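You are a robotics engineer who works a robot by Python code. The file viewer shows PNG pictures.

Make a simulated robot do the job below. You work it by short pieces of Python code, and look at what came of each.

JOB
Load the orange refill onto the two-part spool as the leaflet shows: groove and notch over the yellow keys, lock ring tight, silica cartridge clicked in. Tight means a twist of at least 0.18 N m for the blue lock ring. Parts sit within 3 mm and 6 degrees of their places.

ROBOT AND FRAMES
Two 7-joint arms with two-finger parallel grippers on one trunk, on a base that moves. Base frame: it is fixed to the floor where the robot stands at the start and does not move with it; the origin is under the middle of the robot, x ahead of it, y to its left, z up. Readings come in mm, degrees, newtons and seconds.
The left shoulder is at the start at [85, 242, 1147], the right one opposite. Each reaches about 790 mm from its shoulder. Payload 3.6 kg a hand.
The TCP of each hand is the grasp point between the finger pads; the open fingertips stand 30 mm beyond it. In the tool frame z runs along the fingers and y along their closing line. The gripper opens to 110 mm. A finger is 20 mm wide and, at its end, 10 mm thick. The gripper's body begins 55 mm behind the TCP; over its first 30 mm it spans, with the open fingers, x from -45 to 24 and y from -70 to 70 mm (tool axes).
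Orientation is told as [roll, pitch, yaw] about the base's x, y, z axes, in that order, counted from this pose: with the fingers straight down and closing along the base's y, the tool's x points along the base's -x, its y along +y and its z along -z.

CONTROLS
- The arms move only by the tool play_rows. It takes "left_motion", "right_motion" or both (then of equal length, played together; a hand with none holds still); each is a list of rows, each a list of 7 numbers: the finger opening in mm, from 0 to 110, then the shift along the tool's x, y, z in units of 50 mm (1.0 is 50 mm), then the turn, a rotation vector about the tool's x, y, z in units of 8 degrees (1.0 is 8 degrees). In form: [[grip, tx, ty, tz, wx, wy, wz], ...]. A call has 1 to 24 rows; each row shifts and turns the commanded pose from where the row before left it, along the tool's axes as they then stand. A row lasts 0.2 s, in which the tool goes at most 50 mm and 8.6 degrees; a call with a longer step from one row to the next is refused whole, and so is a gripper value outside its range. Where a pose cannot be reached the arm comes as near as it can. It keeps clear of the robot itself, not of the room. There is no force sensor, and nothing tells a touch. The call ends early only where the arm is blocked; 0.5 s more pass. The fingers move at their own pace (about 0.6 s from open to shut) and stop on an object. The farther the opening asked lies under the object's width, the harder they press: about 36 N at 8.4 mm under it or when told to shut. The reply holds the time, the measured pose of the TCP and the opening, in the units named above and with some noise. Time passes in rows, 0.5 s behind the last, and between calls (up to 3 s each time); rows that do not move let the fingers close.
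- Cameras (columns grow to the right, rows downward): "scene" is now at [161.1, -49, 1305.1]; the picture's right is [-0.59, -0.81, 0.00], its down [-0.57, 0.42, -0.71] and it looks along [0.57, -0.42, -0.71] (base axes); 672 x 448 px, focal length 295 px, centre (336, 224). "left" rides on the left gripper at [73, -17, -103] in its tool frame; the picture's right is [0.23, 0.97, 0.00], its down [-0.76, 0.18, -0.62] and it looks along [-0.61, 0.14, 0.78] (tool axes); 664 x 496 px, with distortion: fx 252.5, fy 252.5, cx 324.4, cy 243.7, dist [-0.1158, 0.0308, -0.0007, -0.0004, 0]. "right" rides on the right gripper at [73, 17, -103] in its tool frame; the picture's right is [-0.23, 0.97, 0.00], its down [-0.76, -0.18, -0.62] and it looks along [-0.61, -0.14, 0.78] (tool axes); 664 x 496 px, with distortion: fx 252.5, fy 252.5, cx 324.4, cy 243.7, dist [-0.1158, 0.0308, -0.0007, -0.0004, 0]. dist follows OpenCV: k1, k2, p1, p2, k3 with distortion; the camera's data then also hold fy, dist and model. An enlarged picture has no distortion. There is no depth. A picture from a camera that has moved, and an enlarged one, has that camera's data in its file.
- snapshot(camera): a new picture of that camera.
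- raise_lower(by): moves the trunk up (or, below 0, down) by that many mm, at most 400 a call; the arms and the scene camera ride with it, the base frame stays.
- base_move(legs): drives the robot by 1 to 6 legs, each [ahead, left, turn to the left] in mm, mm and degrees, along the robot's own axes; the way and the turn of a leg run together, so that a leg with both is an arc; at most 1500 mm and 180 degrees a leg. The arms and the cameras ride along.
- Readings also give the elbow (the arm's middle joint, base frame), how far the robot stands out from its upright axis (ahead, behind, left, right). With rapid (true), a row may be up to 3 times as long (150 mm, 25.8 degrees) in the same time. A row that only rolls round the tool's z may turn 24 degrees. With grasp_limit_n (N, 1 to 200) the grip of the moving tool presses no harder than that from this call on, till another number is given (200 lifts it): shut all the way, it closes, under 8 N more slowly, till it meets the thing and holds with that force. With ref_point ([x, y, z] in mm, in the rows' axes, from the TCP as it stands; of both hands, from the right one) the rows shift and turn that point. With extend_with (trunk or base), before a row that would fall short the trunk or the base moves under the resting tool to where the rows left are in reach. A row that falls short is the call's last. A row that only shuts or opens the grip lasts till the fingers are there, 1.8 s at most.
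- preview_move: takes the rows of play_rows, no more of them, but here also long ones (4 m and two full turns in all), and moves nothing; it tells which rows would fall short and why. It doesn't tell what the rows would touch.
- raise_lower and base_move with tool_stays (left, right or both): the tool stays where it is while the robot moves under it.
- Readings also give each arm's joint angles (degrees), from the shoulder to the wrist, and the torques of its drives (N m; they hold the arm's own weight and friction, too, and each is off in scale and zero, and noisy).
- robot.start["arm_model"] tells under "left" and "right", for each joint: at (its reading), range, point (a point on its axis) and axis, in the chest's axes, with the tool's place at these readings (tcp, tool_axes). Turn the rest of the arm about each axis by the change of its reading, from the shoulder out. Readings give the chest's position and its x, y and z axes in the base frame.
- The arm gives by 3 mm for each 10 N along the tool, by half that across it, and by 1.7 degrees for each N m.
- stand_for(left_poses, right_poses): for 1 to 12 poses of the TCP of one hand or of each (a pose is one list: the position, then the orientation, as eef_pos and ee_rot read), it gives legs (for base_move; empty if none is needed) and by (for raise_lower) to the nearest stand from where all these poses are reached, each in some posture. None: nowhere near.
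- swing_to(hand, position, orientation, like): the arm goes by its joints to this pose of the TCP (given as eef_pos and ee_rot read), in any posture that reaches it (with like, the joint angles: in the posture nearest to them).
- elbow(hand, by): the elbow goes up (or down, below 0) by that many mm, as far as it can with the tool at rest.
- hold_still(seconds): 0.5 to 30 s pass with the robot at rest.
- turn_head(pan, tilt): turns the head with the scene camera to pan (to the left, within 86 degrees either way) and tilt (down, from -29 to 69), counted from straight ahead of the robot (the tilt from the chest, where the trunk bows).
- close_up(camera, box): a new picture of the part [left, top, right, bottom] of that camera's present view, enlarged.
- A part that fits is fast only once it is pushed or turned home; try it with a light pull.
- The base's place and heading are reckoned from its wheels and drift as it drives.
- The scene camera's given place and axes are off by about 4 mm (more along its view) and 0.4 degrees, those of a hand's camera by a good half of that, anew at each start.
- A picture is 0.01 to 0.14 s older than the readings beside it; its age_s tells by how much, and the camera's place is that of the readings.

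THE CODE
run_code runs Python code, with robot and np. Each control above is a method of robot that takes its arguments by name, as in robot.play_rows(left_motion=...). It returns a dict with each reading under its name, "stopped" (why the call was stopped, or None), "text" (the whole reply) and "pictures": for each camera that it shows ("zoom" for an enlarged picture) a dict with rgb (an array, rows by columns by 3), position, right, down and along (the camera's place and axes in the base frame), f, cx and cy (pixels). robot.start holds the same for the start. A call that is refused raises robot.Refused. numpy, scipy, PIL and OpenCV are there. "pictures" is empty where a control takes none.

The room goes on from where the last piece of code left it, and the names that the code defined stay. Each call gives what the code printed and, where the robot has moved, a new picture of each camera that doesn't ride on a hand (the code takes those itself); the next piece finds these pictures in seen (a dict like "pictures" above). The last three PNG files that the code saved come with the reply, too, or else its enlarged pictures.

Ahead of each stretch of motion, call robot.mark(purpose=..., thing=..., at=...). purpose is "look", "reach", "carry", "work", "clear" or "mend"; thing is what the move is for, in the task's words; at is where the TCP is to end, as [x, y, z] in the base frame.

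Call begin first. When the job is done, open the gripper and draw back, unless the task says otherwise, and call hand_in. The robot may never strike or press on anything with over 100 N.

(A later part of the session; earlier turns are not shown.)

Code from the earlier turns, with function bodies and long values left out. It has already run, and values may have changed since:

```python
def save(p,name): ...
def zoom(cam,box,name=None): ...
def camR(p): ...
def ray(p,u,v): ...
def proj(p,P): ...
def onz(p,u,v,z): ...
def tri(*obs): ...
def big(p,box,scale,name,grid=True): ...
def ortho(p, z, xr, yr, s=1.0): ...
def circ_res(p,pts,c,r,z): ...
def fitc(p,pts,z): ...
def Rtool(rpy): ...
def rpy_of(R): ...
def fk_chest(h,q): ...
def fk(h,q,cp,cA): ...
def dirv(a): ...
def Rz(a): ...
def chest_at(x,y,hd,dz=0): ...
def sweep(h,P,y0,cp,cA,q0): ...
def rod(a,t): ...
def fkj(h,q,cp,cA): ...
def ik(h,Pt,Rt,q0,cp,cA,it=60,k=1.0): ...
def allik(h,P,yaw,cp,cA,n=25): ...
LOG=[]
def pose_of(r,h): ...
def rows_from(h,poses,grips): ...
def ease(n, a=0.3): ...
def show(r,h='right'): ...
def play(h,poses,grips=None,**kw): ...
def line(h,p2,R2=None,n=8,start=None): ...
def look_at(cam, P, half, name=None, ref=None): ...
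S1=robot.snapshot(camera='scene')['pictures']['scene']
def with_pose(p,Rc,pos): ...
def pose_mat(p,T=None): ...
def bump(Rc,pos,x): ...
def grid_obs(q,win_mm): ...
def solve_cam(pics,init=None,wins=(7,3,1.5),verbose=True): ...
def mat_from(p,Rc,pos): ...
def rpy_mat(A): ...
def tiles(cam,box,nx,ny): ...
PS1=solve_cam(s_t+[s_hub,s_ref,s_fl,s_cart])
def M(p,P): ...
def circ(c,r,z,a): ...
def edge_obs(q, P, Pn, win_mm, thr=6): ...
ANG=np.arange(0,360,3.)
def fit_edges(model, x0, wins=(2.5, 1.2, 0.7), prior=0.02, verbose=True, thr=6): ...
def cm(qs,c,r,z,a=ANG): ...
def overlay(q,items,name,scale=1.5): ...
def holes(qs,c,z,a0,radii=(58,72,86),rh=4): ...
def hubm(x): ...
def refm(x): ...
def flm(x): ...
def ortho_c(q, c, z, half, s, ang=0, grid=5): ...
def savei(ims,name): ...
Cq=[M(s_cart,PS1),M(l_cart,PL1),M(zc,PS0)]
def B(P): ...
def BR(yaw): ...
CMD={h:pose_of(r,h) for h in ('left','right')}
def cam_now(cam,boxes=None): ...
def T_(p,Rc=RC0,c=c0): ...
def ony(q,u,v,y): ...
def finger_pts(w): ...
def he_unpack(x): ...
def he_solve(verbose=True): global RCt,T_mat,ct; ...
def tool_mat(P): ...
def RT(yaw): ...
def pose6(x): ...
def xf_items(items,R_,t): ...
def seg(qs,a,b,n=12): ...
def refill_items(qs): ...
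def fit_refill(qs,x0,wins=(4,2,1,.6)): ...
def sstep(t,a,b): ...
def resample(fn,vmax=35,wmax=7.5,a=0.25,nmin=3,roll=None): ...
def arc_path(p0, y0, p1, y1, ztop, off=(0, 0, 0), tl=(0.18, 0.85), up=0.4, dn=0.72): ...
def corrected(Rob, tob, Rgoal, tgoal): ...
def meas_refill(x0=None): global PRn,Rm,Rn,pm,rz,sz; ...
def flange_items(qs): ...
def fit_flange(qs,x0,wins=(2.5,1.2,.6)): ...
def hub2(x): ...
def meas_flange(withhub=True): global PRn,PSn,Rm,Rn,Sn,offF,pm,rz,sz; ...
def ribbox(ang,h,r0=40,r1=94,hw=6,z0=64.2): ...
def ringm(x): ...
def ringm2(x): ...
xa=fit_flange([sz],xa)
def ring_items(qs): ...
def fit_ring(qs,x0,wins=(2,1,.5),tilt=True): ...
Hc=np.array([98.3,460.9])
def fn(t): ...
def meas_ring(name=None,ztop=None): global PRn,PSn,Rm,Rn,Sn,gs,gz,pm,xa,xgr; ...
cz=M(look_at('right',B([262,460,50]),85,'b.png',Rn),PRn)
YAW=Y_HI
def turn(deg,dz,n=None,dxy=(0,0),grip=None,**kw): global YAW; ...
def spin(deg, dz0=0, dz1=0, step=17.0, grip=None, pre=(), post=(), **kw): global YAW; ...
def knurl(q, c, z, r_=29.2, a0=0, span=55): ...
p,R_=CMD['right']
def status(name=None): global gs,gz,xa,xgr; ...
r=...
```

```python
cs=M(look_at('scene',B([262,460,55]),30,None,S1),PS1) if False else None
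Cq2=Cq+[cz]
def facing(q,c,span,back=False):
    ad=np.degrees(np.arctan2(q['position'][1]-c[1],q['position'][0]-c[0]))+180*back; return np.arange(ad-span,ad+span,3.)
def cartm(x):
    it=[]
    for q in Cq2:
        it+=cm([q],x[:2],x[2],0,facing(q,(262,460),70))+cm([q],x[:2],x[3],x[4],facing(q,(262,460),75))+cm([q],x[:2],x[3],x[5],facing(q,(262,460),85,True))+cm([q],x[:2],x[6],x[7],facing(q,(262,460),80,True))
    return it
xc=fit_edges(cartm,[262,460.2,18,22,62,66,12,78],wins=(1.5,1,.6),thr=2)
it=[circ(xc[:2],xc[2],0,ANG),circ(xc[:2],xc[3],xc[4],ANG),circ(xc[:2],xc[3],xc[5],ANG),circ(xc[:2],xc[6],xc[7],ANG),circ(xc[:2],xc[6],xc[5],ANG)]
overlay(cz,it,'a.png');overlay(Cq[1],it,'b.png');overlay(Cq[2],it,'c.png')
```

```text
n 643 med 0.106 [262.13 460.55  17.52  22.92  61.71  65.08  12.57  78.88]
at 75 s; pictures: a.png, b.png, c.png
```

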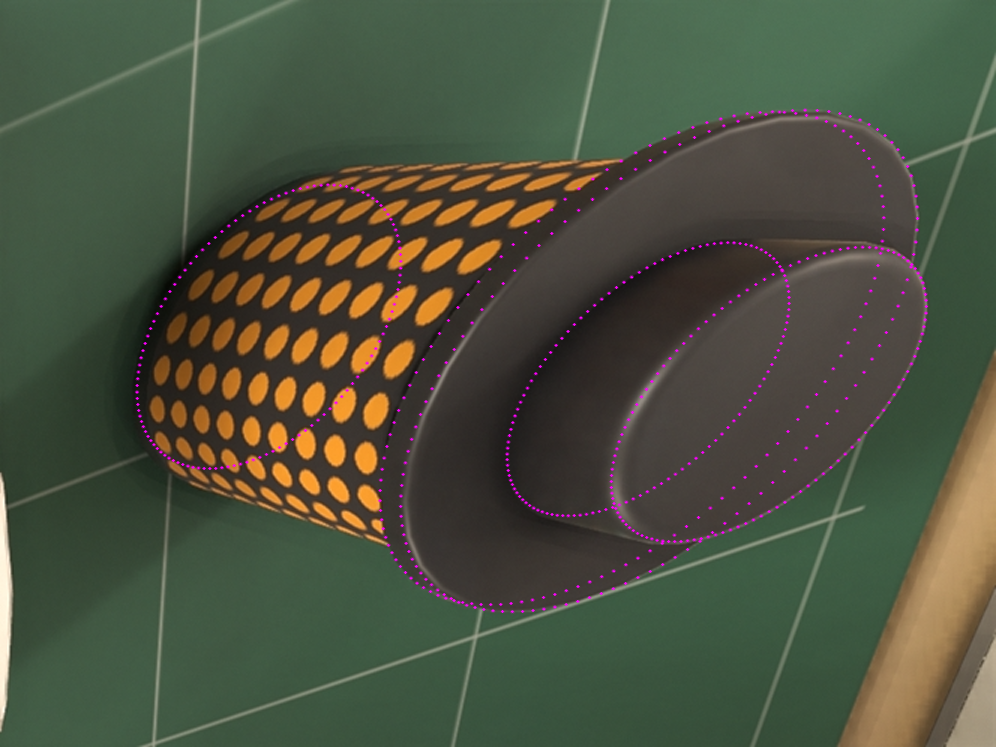

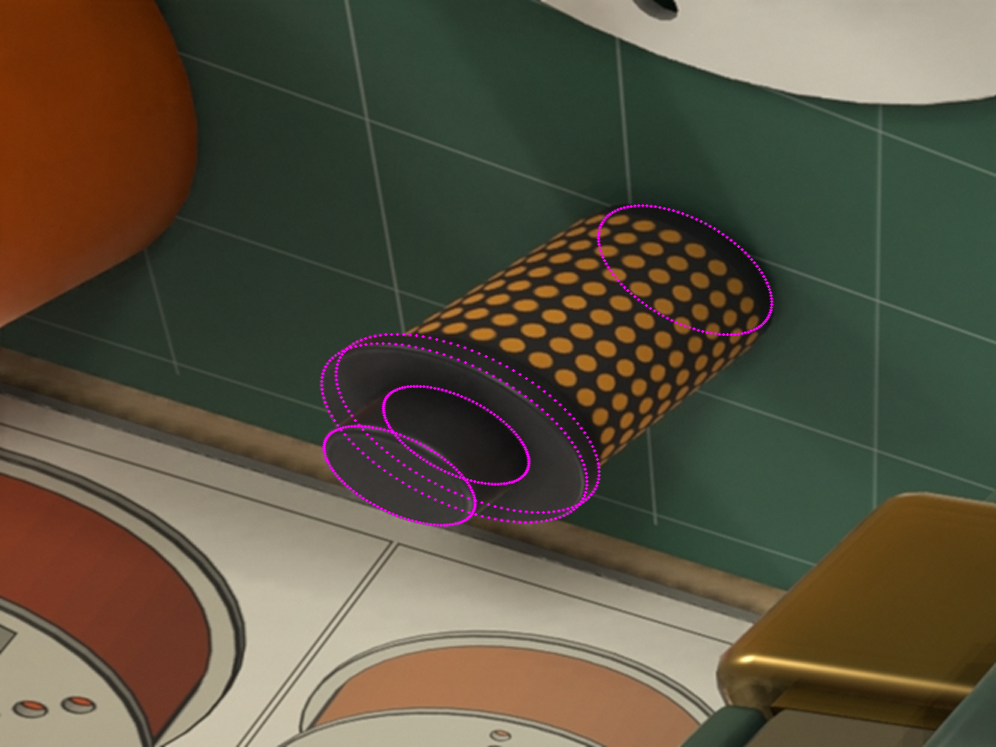

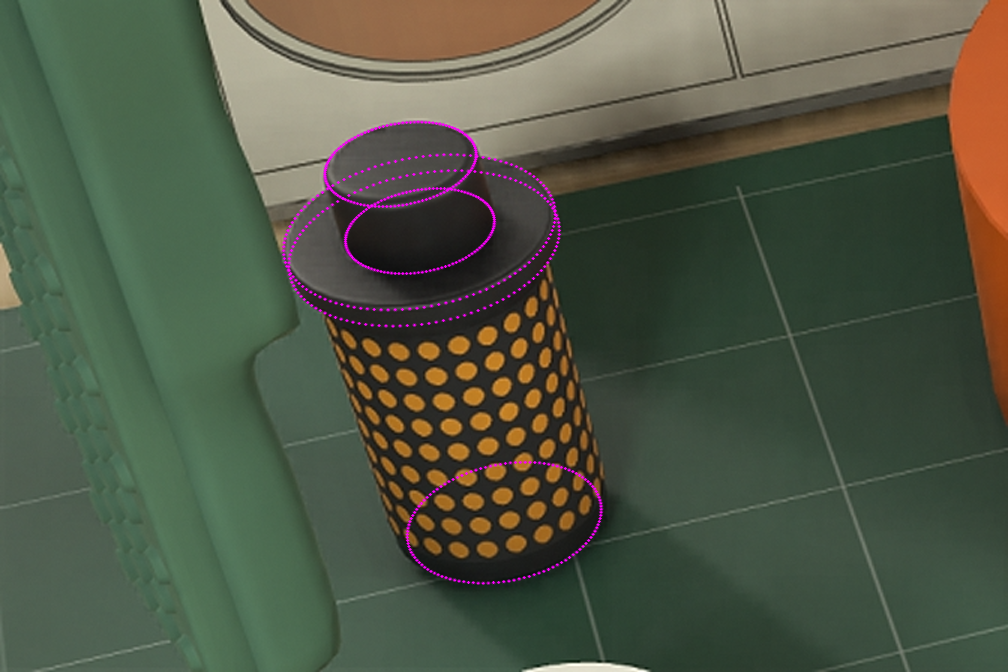

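```python
Cc=xc[:2]
robot.mark(purpose='clear',thing='blue lock ring',at=B([*Hc,125]).round(1).tolist())
r=play('right',[CMD['right']],68,grasp_limit_n=200)
p0=CMD['right'][0]
def fn(t):
    s=sstep(t,0.1,0.85); xy=p0[:2]+(Cc-p0[:2])*s
    z=p0[2]+(128-p0[2])*sstep(t,0,0.3)+(102-128)*sstep(t,0.68,1)
    return np.r_[xy,z],RT(YAW)
P,tt=resample(fn,vmax=30,a=0.3)
g=[68 if t<0.3 else 44 for t in tt]
for (p,R_),gg in zip(P,g): print(p.round(0),gg,end=' | ')
pv=robot.preview_move(right_motion=rows_from('right',P,g));print(pv['text'])
```

```text
t 75.3 stopped None | right [600.9, -153.2, 944.5] [0.2, 0.3, -30.2] w 68.2 
  q [127.0, 33.5, -124.1, 113.7, 125.6, -76.3, 122.1] tau [18.22, -2.37, 5.24, -1.88, -0.1, 0.07, 0.02] elbow [487.3, -392.9, 1249.7]
[ 99. 460. 117.] 68 | [115. 460. 127.] 68 | [143. 460. 128.] 44 | [170. 460. 128.] 44 | [197. 460. 128.] 44 | [225. 461. 128.] 44 | [252. 461. 126.] 44 | [262. 461. 111.] 44 | [262. 461. 102.] 44 | every row is in reach
at 75 s; pictures: scene
```

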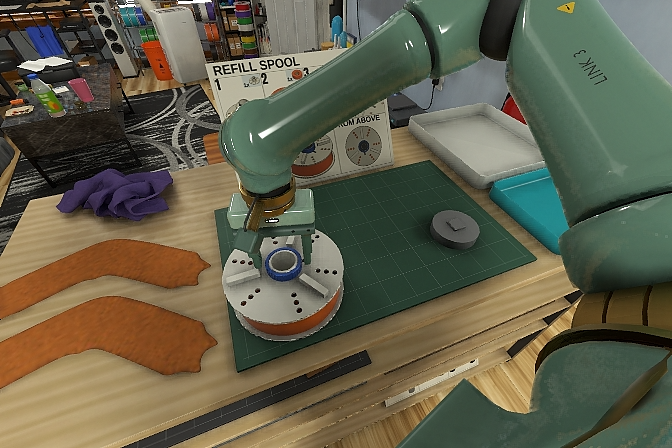

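```python
robot.mark(purpose='reach',thing='silica cartridge',at=B([*Cc,97]).round(1).tolist())
r=play('right',P,g)
Rn,PRn=cam_now('right'); pm,Rm=tool_mat(PRn); print('tool',pm,rpy_of(Rm),'cmd',CMD['right'][0])
c2=M(look_at('right',B([*Cc,65]),85,None,Rn),PRn)
overlay(c2,it+[finger_pts(r['right_width'])@Rm.T+pm],'a.png')
Sn,PSn=cam_now('scene'); L_,PL_=cam_now('left')
gs=M(look_at('scene',B([*Hc,78]),32,None,Sn),PSn); gl=M(look_at('left',B([*Hc,78]),38,None,L_),PL_); gr=M(look_at('right',B([*Hc,78]),70,None,Rn),PRn) if proj(Rn,B([*Hc,78]))[0,1]>40 else None
sz=M(look_at('scene',B([*Hc,70]),80,None,Sn),PSn); xa=fit_flange([sz,M(zoom('left',[0,30,220,250]),PL_)],xa)
hn=fit_edges(lambda x:cm([gs,gl],x[:2],19.9,x[2])+cm([gs,gl],x[:2],22.9,x[2]),[98,460.8,80],wins=(.8,.6,.4))
xq=fit_ring([gs,gl],np.r_[hn[:2],80.2,0,0],wins=(.7,.5,.4))
overlay(gs,[m[1] for m in xf_items(ring_items([0]),*pose6(xq))]+[circ(hn,19.9,hn[2],ANG)],'b.png');save(gl,'c.png')
```

```text
t 77.6 stopped None | right [760.5, -197.3, 938.6] [0.1, 0.3, -30.2] w 44.3 
  q [114.2, 24.3, -119.9, 68.3, 137.0, -86.8, 92.9] tau [23.18, -0.71, 5.11, -2.54, -0.13, 0.1, 0.02] elbow [522.9, -347.1, 1203.1]
n 724 med 0.033 inl 0.99 pos [195.72 494.3  204.59]
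tool [262.77 459.84 101.52] [  0.11   0.37 -15.15] cmd [262.13 460.55 102.  ]
n 1211 med 0.025 inl 1.0 pos [-211.13  486.99  468.8 ]
n 243 med 0.025 inl 0.99 pos [-135.5   715.77  379.78]
n 722 med 0.09 [ 98.38 461.84  64.07  -0.     0.01 -88.76]
n 441 med 0.072 [ 98.17 460.73  79.85]
n 370 med 0.071 [ 98.38 460.68  79.73   0.18   0.97]
at 78 s; pictures: scene, a.png, b.png, c.png
```

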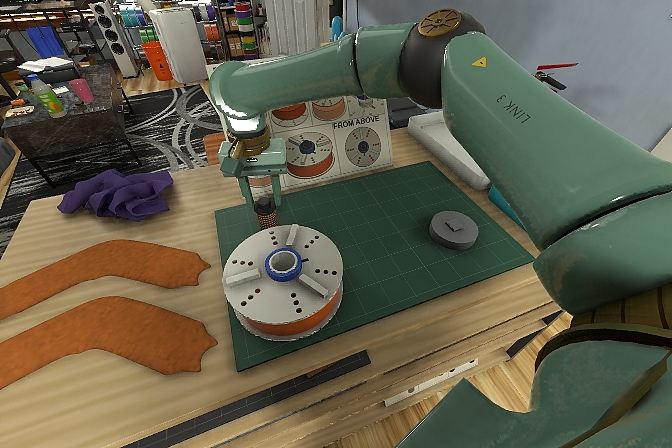

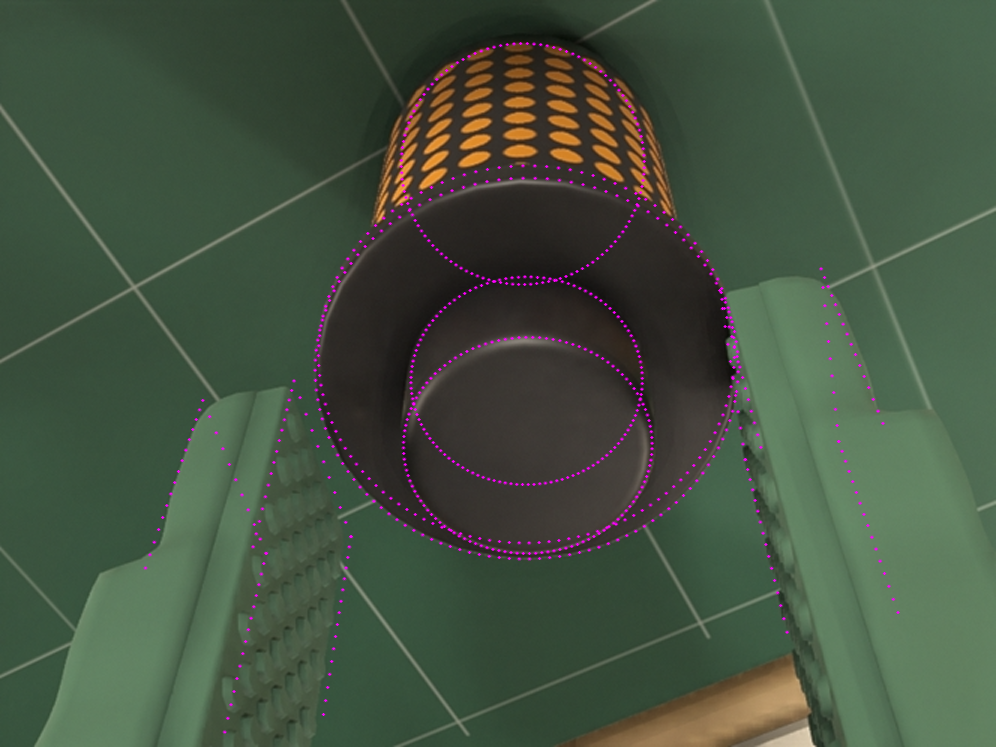

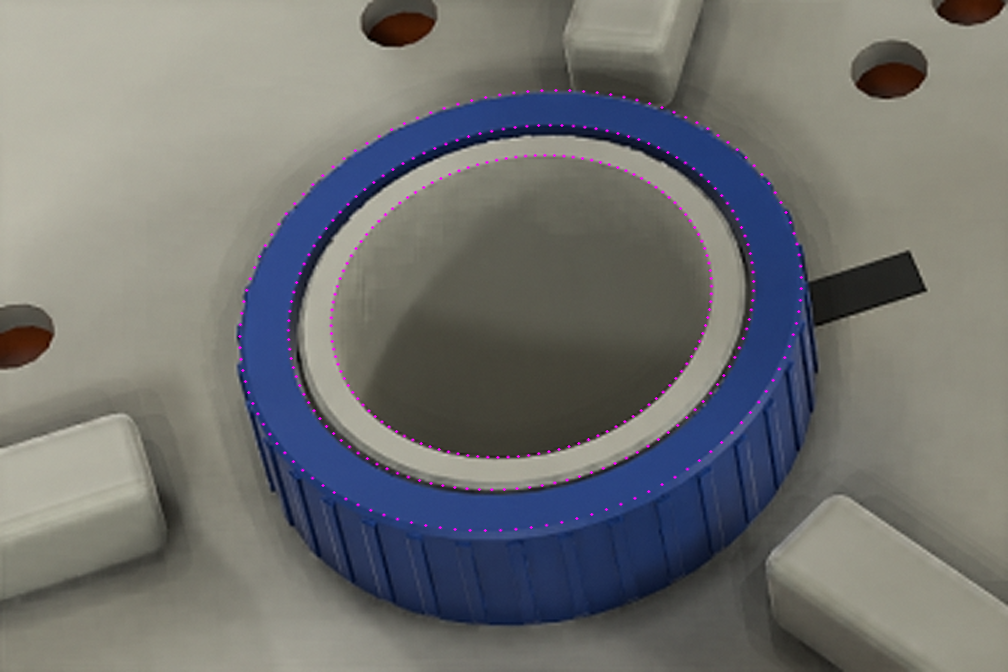

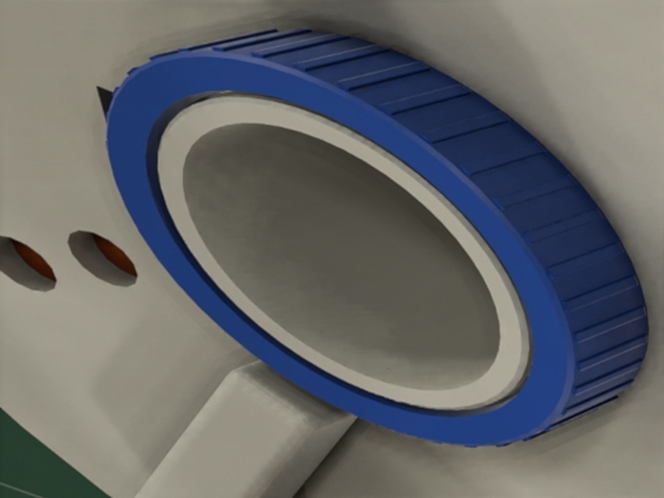

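```python
Hc=np.array([98.15,460.75])
p,R_=CMD['right']
P=line('right',p+[-0.4,0.5,-4.2],n=2)
r=play('right',P+[P[-1]],[36,34,0])
Rn,PRn=cam_now('right'); pm,Rm=tool_mat(PRn); print('tool',pm,rpy_of(Rm),'cmd',CMD['right'][0])
def cart_items(qs,c,full=True):
    # origin: bottom centre
    it=[]
    for q in qs:
        it+=cm([q],(0,0),22.92,61.71,facing(q,c,75))+cm([q],(0,0),22.92,65.08,facing(q,c,85,True))+cm([q],(0,0),12.57,78.88,facing(q,c,80,True))
        if full:
            ad=np.arctan2(q['position'][1]-c[1],q['position'][0]-c[0]); D=np.hypot(*(q['position'][:2]-c))
            for sg in (-1,1):
                a=ad+sg*np.arccos(RB/D); e=RB*np.array([np.cos(a),np.sin(a)]); it+=seg([q],(*e,3),(*e,45),30)
    return it
RB=19.
def fit_cart(qs,x0,wins=(2,1,.5),full=True):
    it=cart_items(qs,np.array(x0[:2]),full)
    x=fit_edges(lambda x:xf_items(it,*pose6(np.r_[x,0])),x0[:5],wins=wins,thr=2); return np.r_[x,0],it
def meas_cart(x0=None,name='a.png',full=True):
    global Rn,PRn,pm,Rm,Sn,PSn,L_,PL_,CQ
    Rn,PRn=cam_now('right'); pm,Rm=tool_mat(PRn); print('tool',pm,rpy_of(Rm),'cmd',CMD['right'][0])
    if x0 is None: x0=np.r_[pm+Rm@offC,0,0]
    Sn,PSn=cam_now('scene'); L_,PL_=cam_now('left'); c=B(np.array(x0[:3])+[0,0,45])
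    CQ=[M(look_at('right',B(np.array(x0[:3])+[0,0,58]),85,None,Rn),PRn),M(look_at('scene',c,48,None,Sn),PSn),M(look_at('left',c,58,None,L_),PL_)]
    x,it=fit_cart(CQ,x0,full=full); print('in tool',Rm.T@(x[:3]-pm))
    it=xf_items(it,*pose6(x))
    for q,nm in zip(CQ,'abc'): overlay(q,[m[1] for m in it if m[0] is q],nm+'.png',1.2)
    return x
xk=meas_cart(np.r_[Cc,0,0,0]); offC=Rm.T@(xk[:3]-pm)
```

```text
t 78.9 stopped None | right [759.8, -195.7, 934.9] [0.1, 0.4, -30.2] w 24.4 
  q [113.8, 24.2, -119.9, 68.4, 136.6, -86.4, 93.1] tau [23.12, -1.58, 5.04, -2.7, -0.08, 0.06, -0.02] elbow [525.3, -347.4, 1200.3]
n 726 med 0.031 inl 0.99 pos [195.05 495.48 200.58]
tool [262.06 460.93  97.52] [  0.08   0.37 -15.18] cmd [261.73 461.05  97.8 ]
n 726 med 0.031 inl 0.99 pos [195.05 495.48 200.58]
tool [262.07 460.93  97.52] [  0.08   0.37 -15.18] cmd [261.73 461.05  97.8 ]
n 1212 med 0.025 inl 1.0 pos [-210.82  487.1   468.68]
n 250 med 0.024 inl 0.99 pos [-135.11  715.85  379.86]
n 420 med 0.145 [261.22 461.08   0.12   0.25   0.64]
in tool [ 0.23 -0.22 97.4 ]
at 79 s; pictures: scene, a.png, b.png, c.png
```

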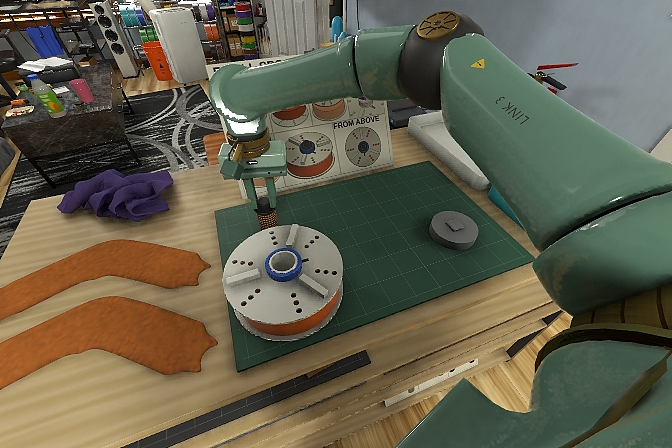

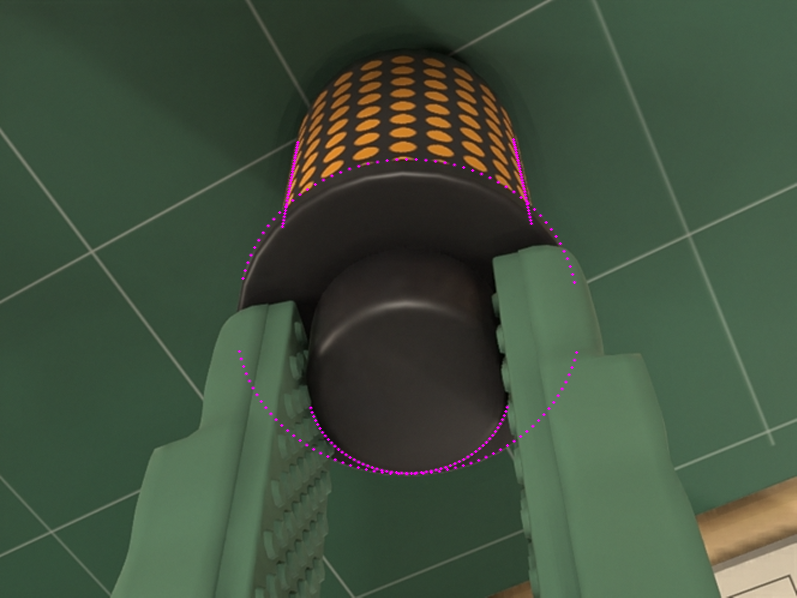

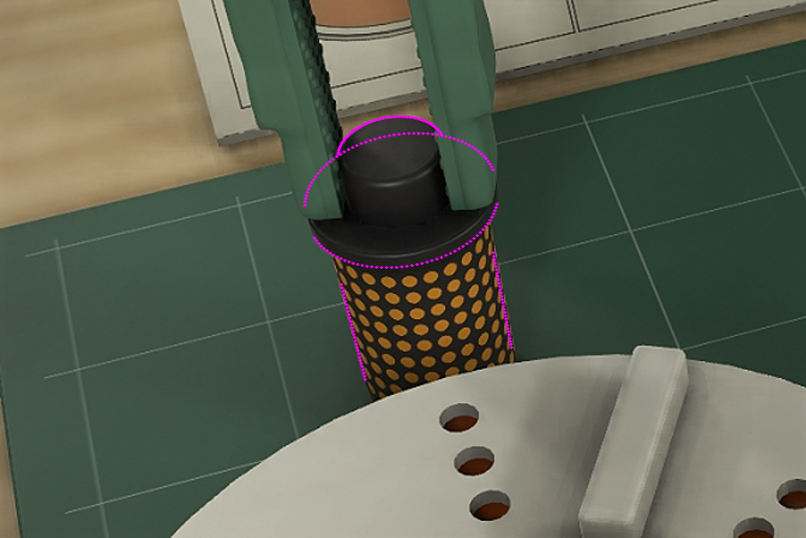

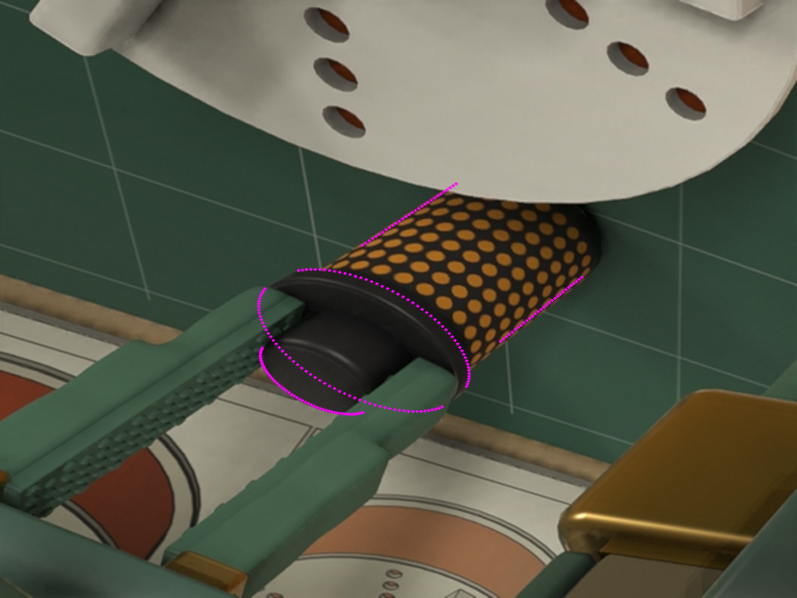

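```python
p0=CMD['right'][0]
def fn(t):
    s=sstep(t,0.22,0.92); xy=p0[:2]+(Hc-p0[:2])*s
    z=p0[2]+(197-p0[2])*sstep(t,0,0.45)+(183.5-197)*sstep(t,0.8,1)
    return np.r_[xy,z],RT(YAW)
P,tt=resample(fn,vmax=30,a=0.3)
for (p,R_) in P: print((p-[0,0,97.4]).round(0),end=' | ')
robot.mark(purpose='carry',thing='silica cartridge',at=B([*Hc,116]).round(1).tolist())
r=play('right',P)
xk=meas_cart(); print('bore',Hc)
```

```text
[262. 461.   9.] | [262. 461.  27.] | [262. 461.  53.] | [252. 461.  81.] | [230. 461.  98.] | [200. 461. 100.] | [171. 461. 100.] | [142. 461. 100.] | [116. 461. 100.] | [100. 461.  95.] | [ 98. 461.  86.] | t 81.5 stopped None | right [600.9, -153.5, 1020.6] [0.1, 0.4, -30.2] w 24.4 
  q [136.6, 34.0, -121.5, 112.1, 139.6, -84.8, 120.4] tau [16.88, -2.69, 5.62, -3.44, -0.02, -0.01, -0.08] elbow [461.6, -396.5, 1289.6]
n 821 med 0.031 inl 0.97 pos [ 31.34 496.07 287.13]
tool [ 98.21 461.47 184.  ] [  0.07   0.43 -15.23] cmd [ 98.15 460.75 183.5 ]
n 1215 med 0.025 inl 0.99 pos [-209.22  487.3   465.27]
n 274 med 0.022 inl 0.99 pos [-135.07  715.62  379.69]
n 381 med 0.098 [ 98.19 462.02  86.73   0.59  -0.14]
in tool [-0.56  0.42 97.27]
bore [ 98.15 460.75]
at 82 s; pictures: scene, a.png, b.png, c.png
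```

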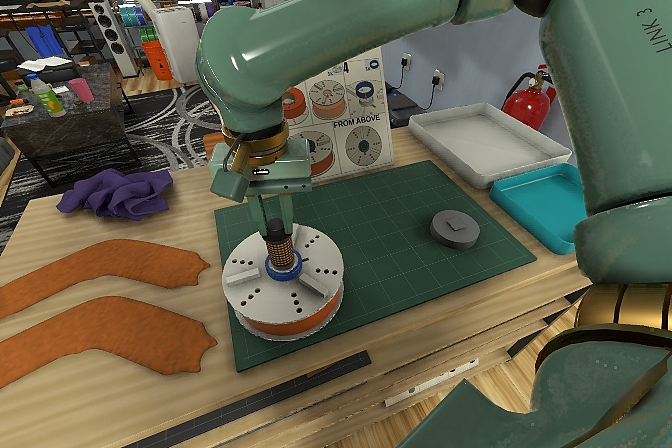

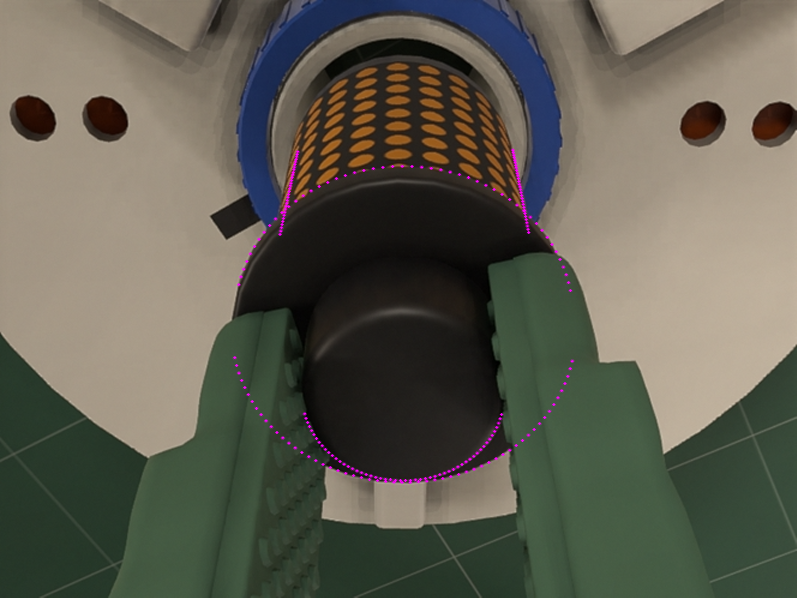

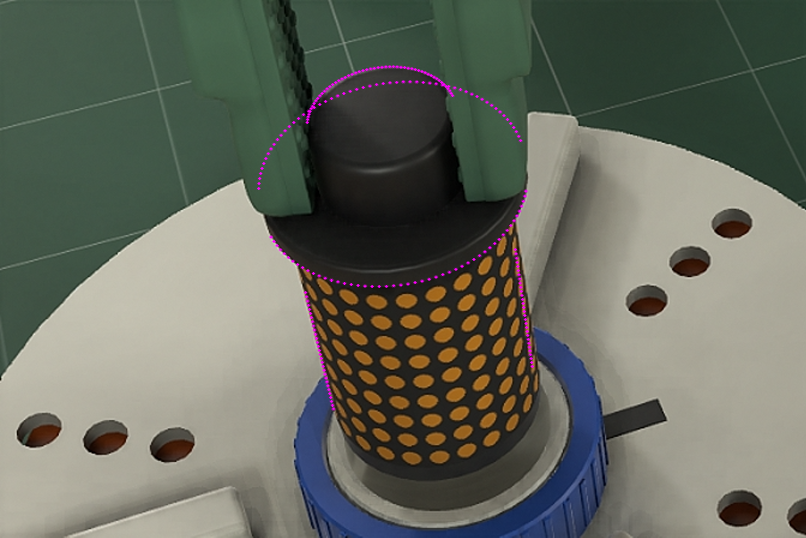

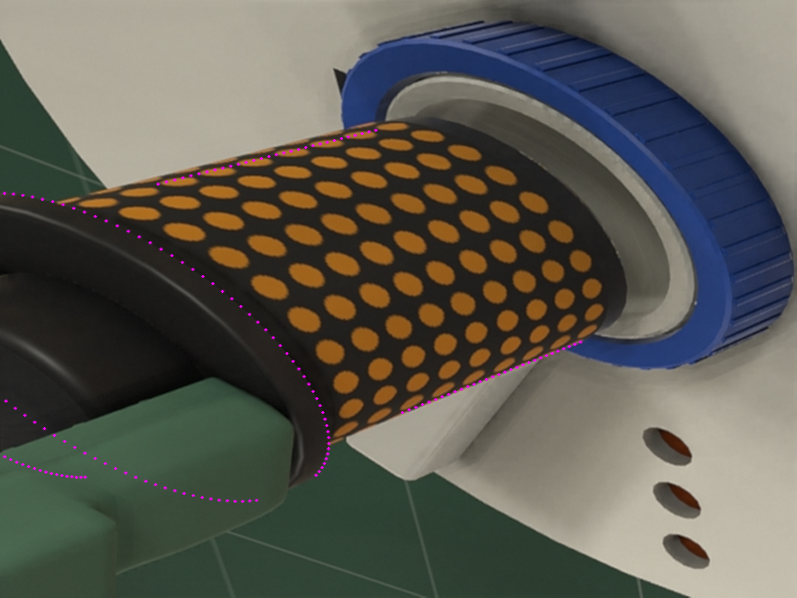

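```python
def cm2(x):
    global RB
    RB=x[5]; c=np.array([98.2,461.5]); it=cart_items(CQ,c,False)
    for q in CQ:
        it+=cm([q],(0,0),x[5]-0.2,x[6],facing(q,c,60))
    for q in CQ[1:]:
        ad=np.arctan2(q['position'][1]-c[1],q['position'][0]-c[0]); D=np.hypot(*(q['position'][:2]-c))
        for sg in (-1,1):
            a=ad+sg*np.arccos(19.3/D); e=x[5]*np.array([np.cos(a),np.sin(a)]); it+=seg([q],(*e,2),(*e,45),40)
    return xf_items(it,*pose6(np.r_[x[:5],0]))
x2=fit_edges(cm2,[97.7,461.4,86.6,0,0,19.5,0.8],wins=(1.0,.7,.45),thr=2)
it=cm2(x2)
for q,nm in zip(CQ,'abc'): overlay(q,[m[1] for m in it if m[0] is q]+[circ(Hc,19.9,80,ANG)],nm+'.png',1.5)
```

```text
n 501 med 0.076 [ 97.92 461.3   86.86   0.    -0.02  19.47   2.18]
at 82 s; pictures: a.png, b.png, c.png
```

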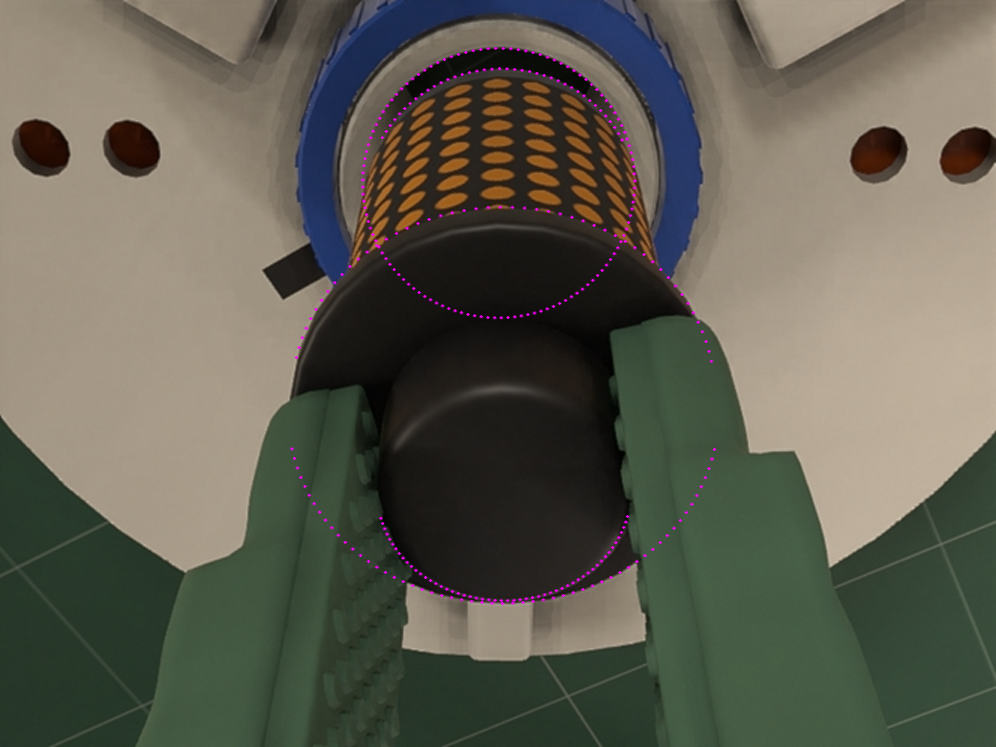

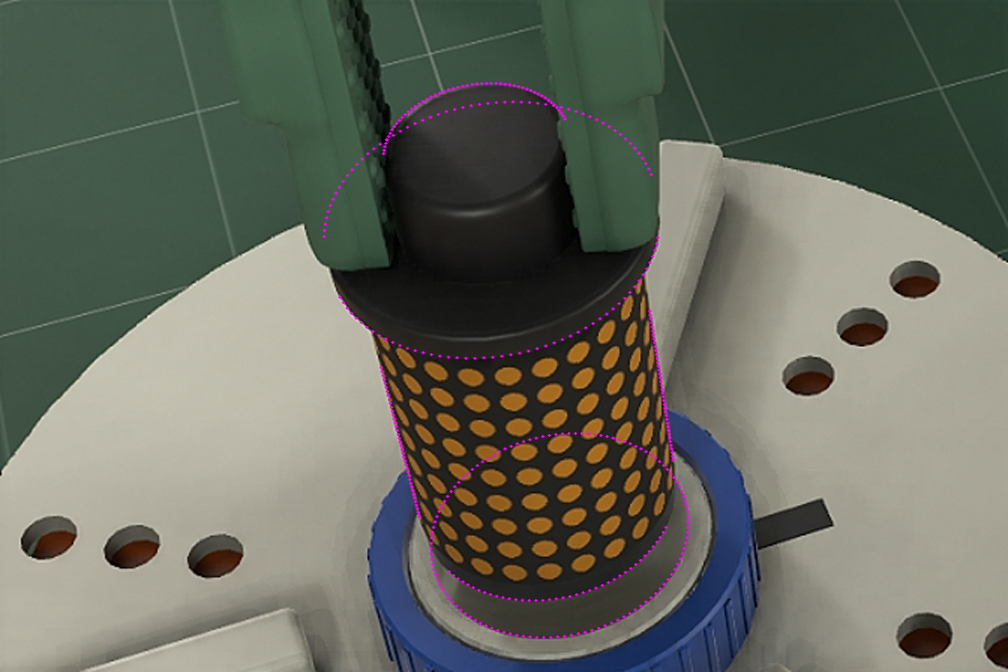

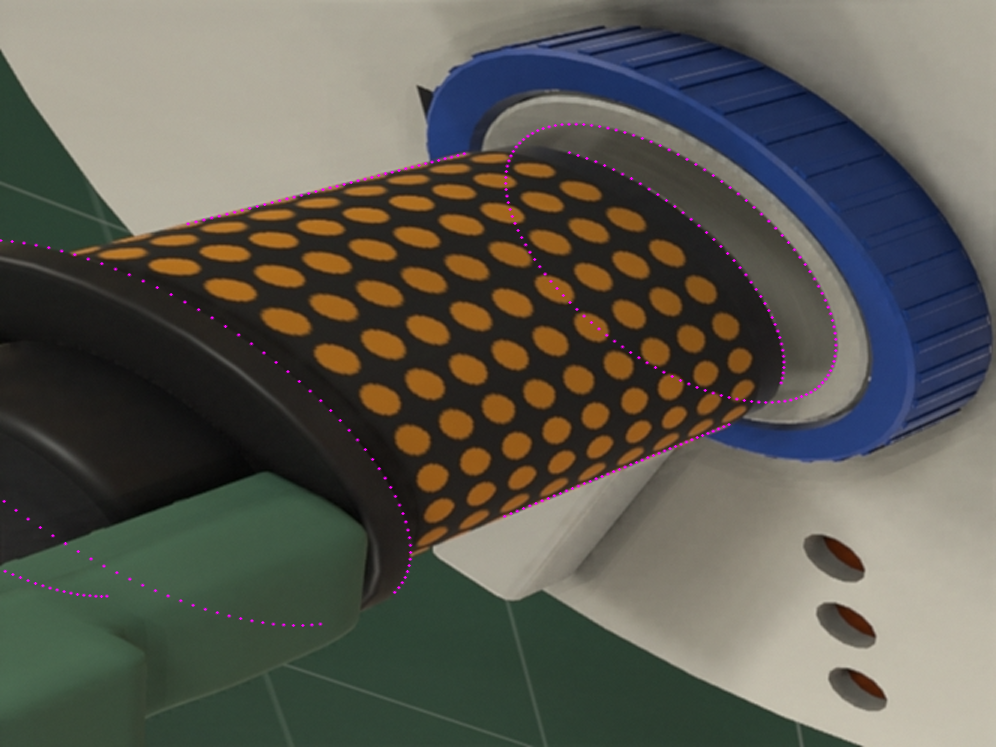

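```python
RB=19.47
offC=Rm.T@(x2[:3]-pm)
p,R_=CMD['right']
r=play('right',[(p+[0.2,-0.4,-d],R_) for d in (2,5,8.5,12,14)])
Rn,PRn=cam_now('right'); pm,Rm=tool_mat(PRn); print('tool',pm,rpy_of(Rm),'cmd',CMD['right'][0],'bottom',pm+Rm@offC)
look_at('scene',B([*Hc,105]),48,'a.png')
```

```text
t 82.8 stopped None | right [602.4, -153.1, 1006.5] [0.1, 0.4, -30.2] w 24.4 
  q [134.8, 34.2, -122.1, 112.8, 136.8, -83.1, 120.6] tau [17.07, -1.32, 5.31, -2.73, -0.12, 0.1, 0.0] elbow [468.2, -397.8, 1283.2]
n 740 med 0.027 inl 0.98 pos [ 31.47 495.29 272.73]
tool [ 98.45 460.73 169.66] [  0.06   0.39 -15.18] cmd [ 98.35 460.35 169.5 ] bottom [ 98.23 460.53  72.52]
at 83 s; pictures: scene, a.png
```

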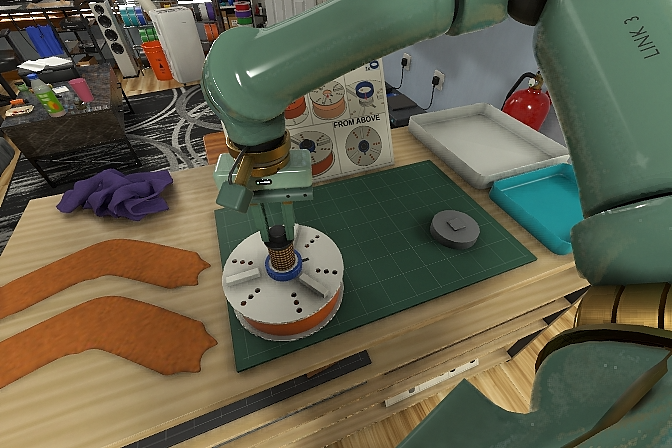

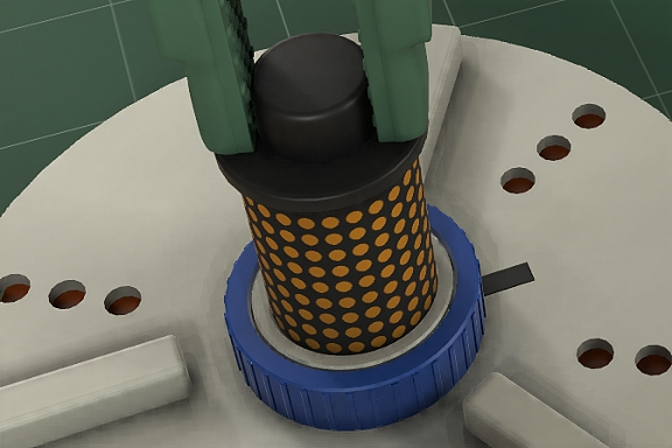

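```python
robot.mark(purpose='work',thing='silica cartridge',at=B([*Hc,115.5]).round(1).tolist())
p,R_=CMD['right']
r=play('right',line('right',[p[0],p[1],114.0],n=7))
xk=meas_cart(np.r_[Hc,20,0,0],full=False)
```

```text
t 84.4 stopped None | right [601.3, -153.8, 952.1] [0.3, 0.2, -30.2] w 24.4 
  q [128.4, 33.8, -124.0, 113.9, 127.1, -77.0, 121.7] tau [13.73, -1.63, 3.86, -1.53, -0.02, 0.13, -0.04] elbow [482.0, -392.7, 1257.4]
n 438 med 0.021 inl 0.97 pos [ 30.2  495.12 220.06]
tool [ 97.75 460.78 117.28] [  0.25   0.12 -15.14] cmd [ 98.35 460.35 114.  ]
n 1084 med 0.027 inl 0.99 pos [-209.7   487.45  465.49]
n 253 med 0.029 inl 0.96 pos [-135.32  715.74  379.71]
n 281 med 0.093 [103.48 461.54  19.93   0.65  -4.69]
in tool [-5.54  1.81 97.34]
at 84 s; pictures: scene, a.png, b.png, c.png
```

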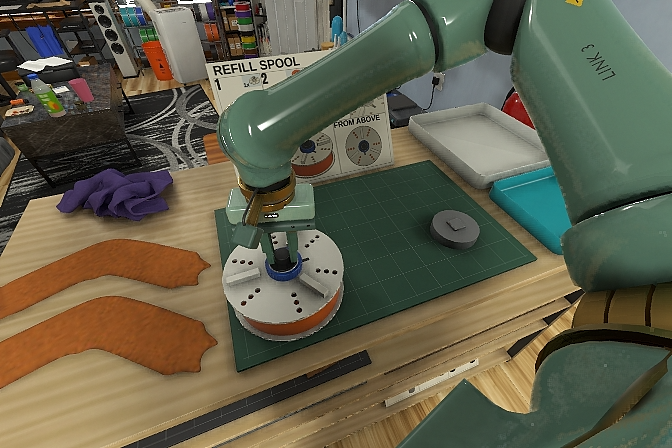

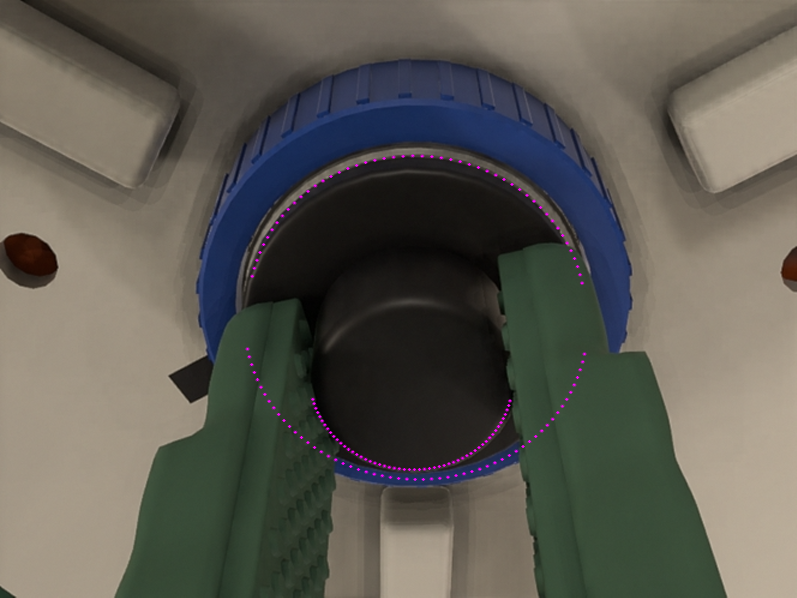

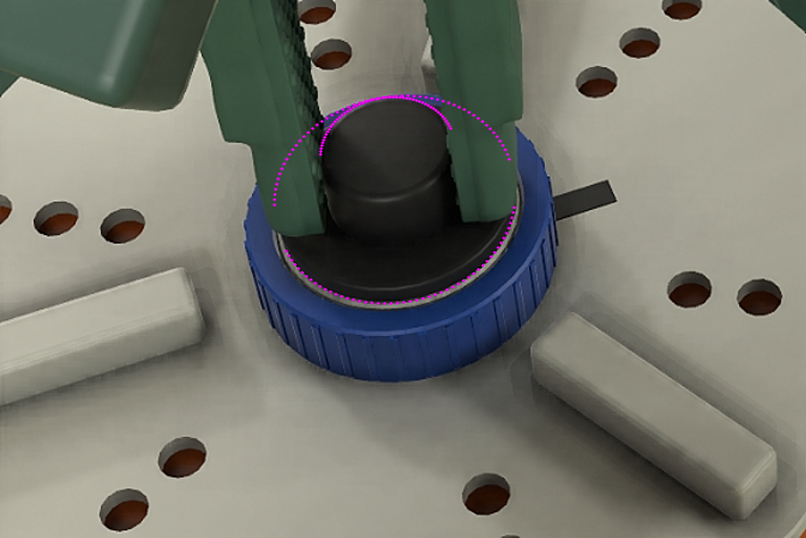

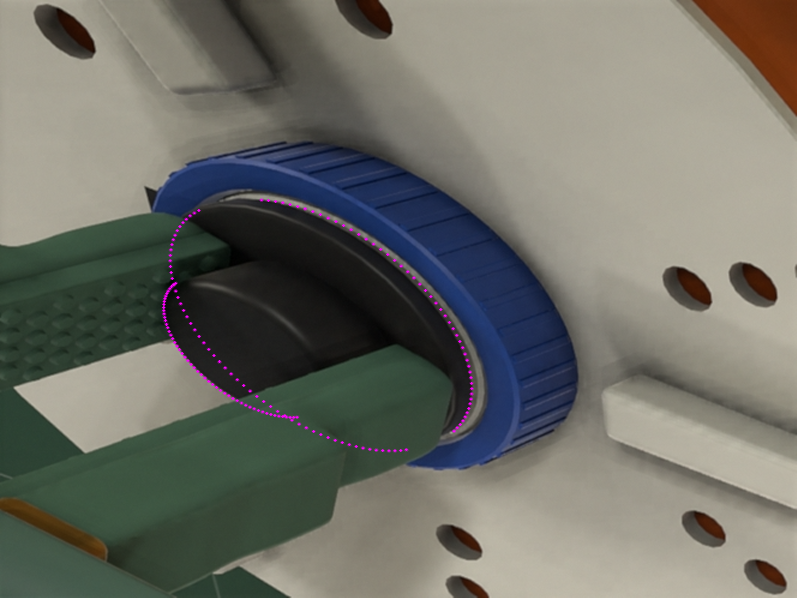

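```python
def cart_z(name='a.png'):
    global Rn,PRn,pm,Rm
    Rn,PRn=cam_now('right'); pm,Rm=tool_mat(PRn)
    Sn,PSn=cam_now('scene'); L_,PL_=cam_now('left')
    qs=[M(look_at('scene',B([*Hc,84]),28,None,Sn),PSn),M(look_at('left',B([*Hc,84]),34,None,L_),PL_)]
    def m(x): 
        it=[]
        for q in qs: it+=cm([q],x[:2],12.57,x[2]+78.88,facing(q,Hc,80,True))+cm([q],x[:2],22.92,x[2]+61.71,facing(q,Hc,70))
        return it
    x=fit_edges(m,[*Hc,(pm+Rm@offC)[2]],wins=(1.2,.7,.5),thr=2)
    xf_=fit_flange([M(look_at('scene',B([*Hc,70]),80,None,Sn),PSn),M(zoom('left',[0,30,220,250]),PL_)],xa)
    print('tool',pm,'cmd',CMD['right'][0],'bottom by tool',(pm+Rm@offC)[2].round(2),'by edges',x[2].round(2))
    savei([np.asarray(q['rgb']).astype(np.uint8)[:448] for q in qs],name)
p,R_=CMD['right']
r=play('right',[(p-[0,0,d],R_) for d in (1.5,3,4)])
cart_z()
```

```text
t 85.2 stopped None | right [601.2, -153.3, 952.7] [0.2, 0.3, -30.2] w 24.4 
  q [128.1, 33.5, -124.1, 113.5, 127.2, -77.1, 121.6] tau [10.41, -3.96, 2.81, -1.43, -0.06, 0.37, -0.05] elbow [484.2, -391.0, 1253.6]
n 435 med 0.02 inl 0.97 pos [ 30.48 495.28 218.48]
n 1090 med 0.028 inl 0.99 pos [-210.3   487.19  465.68]
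n 260 med 0.036 inl 0.92 pos [-135.87  715.54  380.09]
n 174 med 0.095 [ 97.81 460.69  18.2 ]
n 655 med 0.091 [ 98.32 461.88  64.13  -0.04   0.01 -88.78]
tool [ 97.87 460.84 115.63] cmd [ 98.35 460.35 110.  ] bottom by tool 18.49 by edges 18.2
at 85 s; pictures: scene, a.png
```

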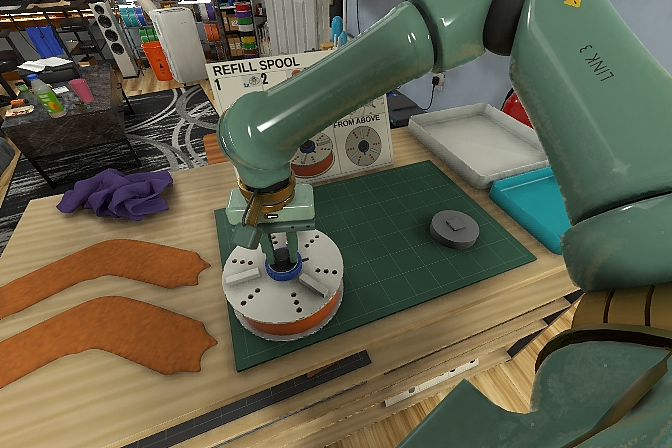

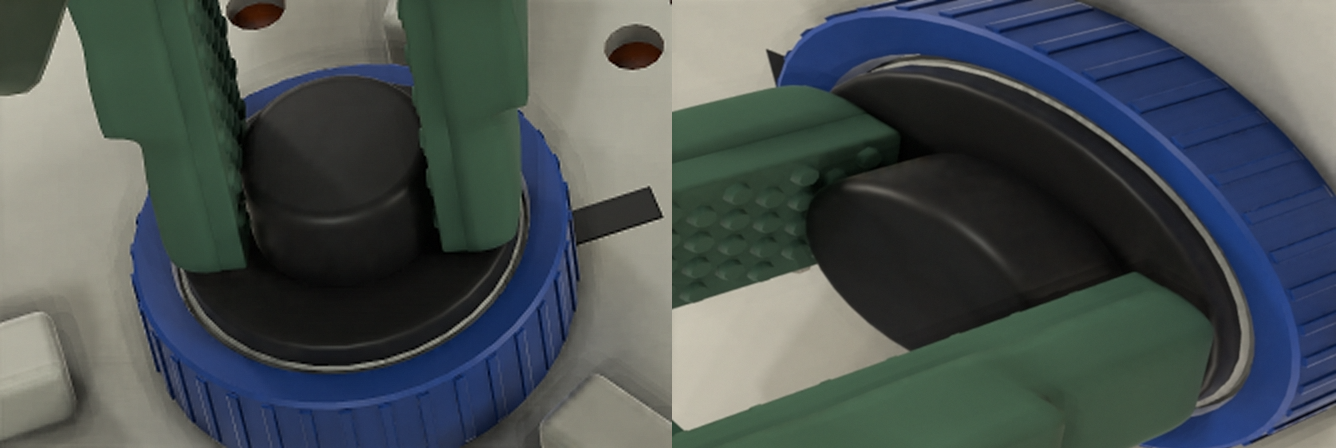

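```python
p,R_=CMD['right']
r=play('right',[(np.r_[p[:2],z],R_) for z in (113,116,117.6)])
cart_z()
```

```text
t 86.0 stopped None | right [601.3, -153.3, 952.7] [0.1, 0.3, -30.2] w 24.4 
  q [128.3, 33.5, -124.0, 113.7, 127.3, -77.2, 121.8] tau [19.93, -2.1, 6.45, -2.03, 0.05, 0.22, 0.05] elbow [485.0, -392.9, 1256.2]
n 448 med 0.018 inl 0.97 pos [ 31.14 495.62 218.61]
n 1092 med 0.026 inl 0.99 pos [-209.19  487.35  465.19]
n 256 med 0.037 inl 0.93 pos [-135.04  715.61  379.95]
n 177 med 0.099 [ 97.99 460.79  18.19]
n 652 med 0.093 [ 98.32 461.89  64.15  -0.03   0.   -88.78]
tool [ 98.16 461.01 115.58] cmd [ 98.35 460.35 117.6 ] bottom by tool 18.44 by edges 18.19
at 86 s; pictures: scene, a.png
```

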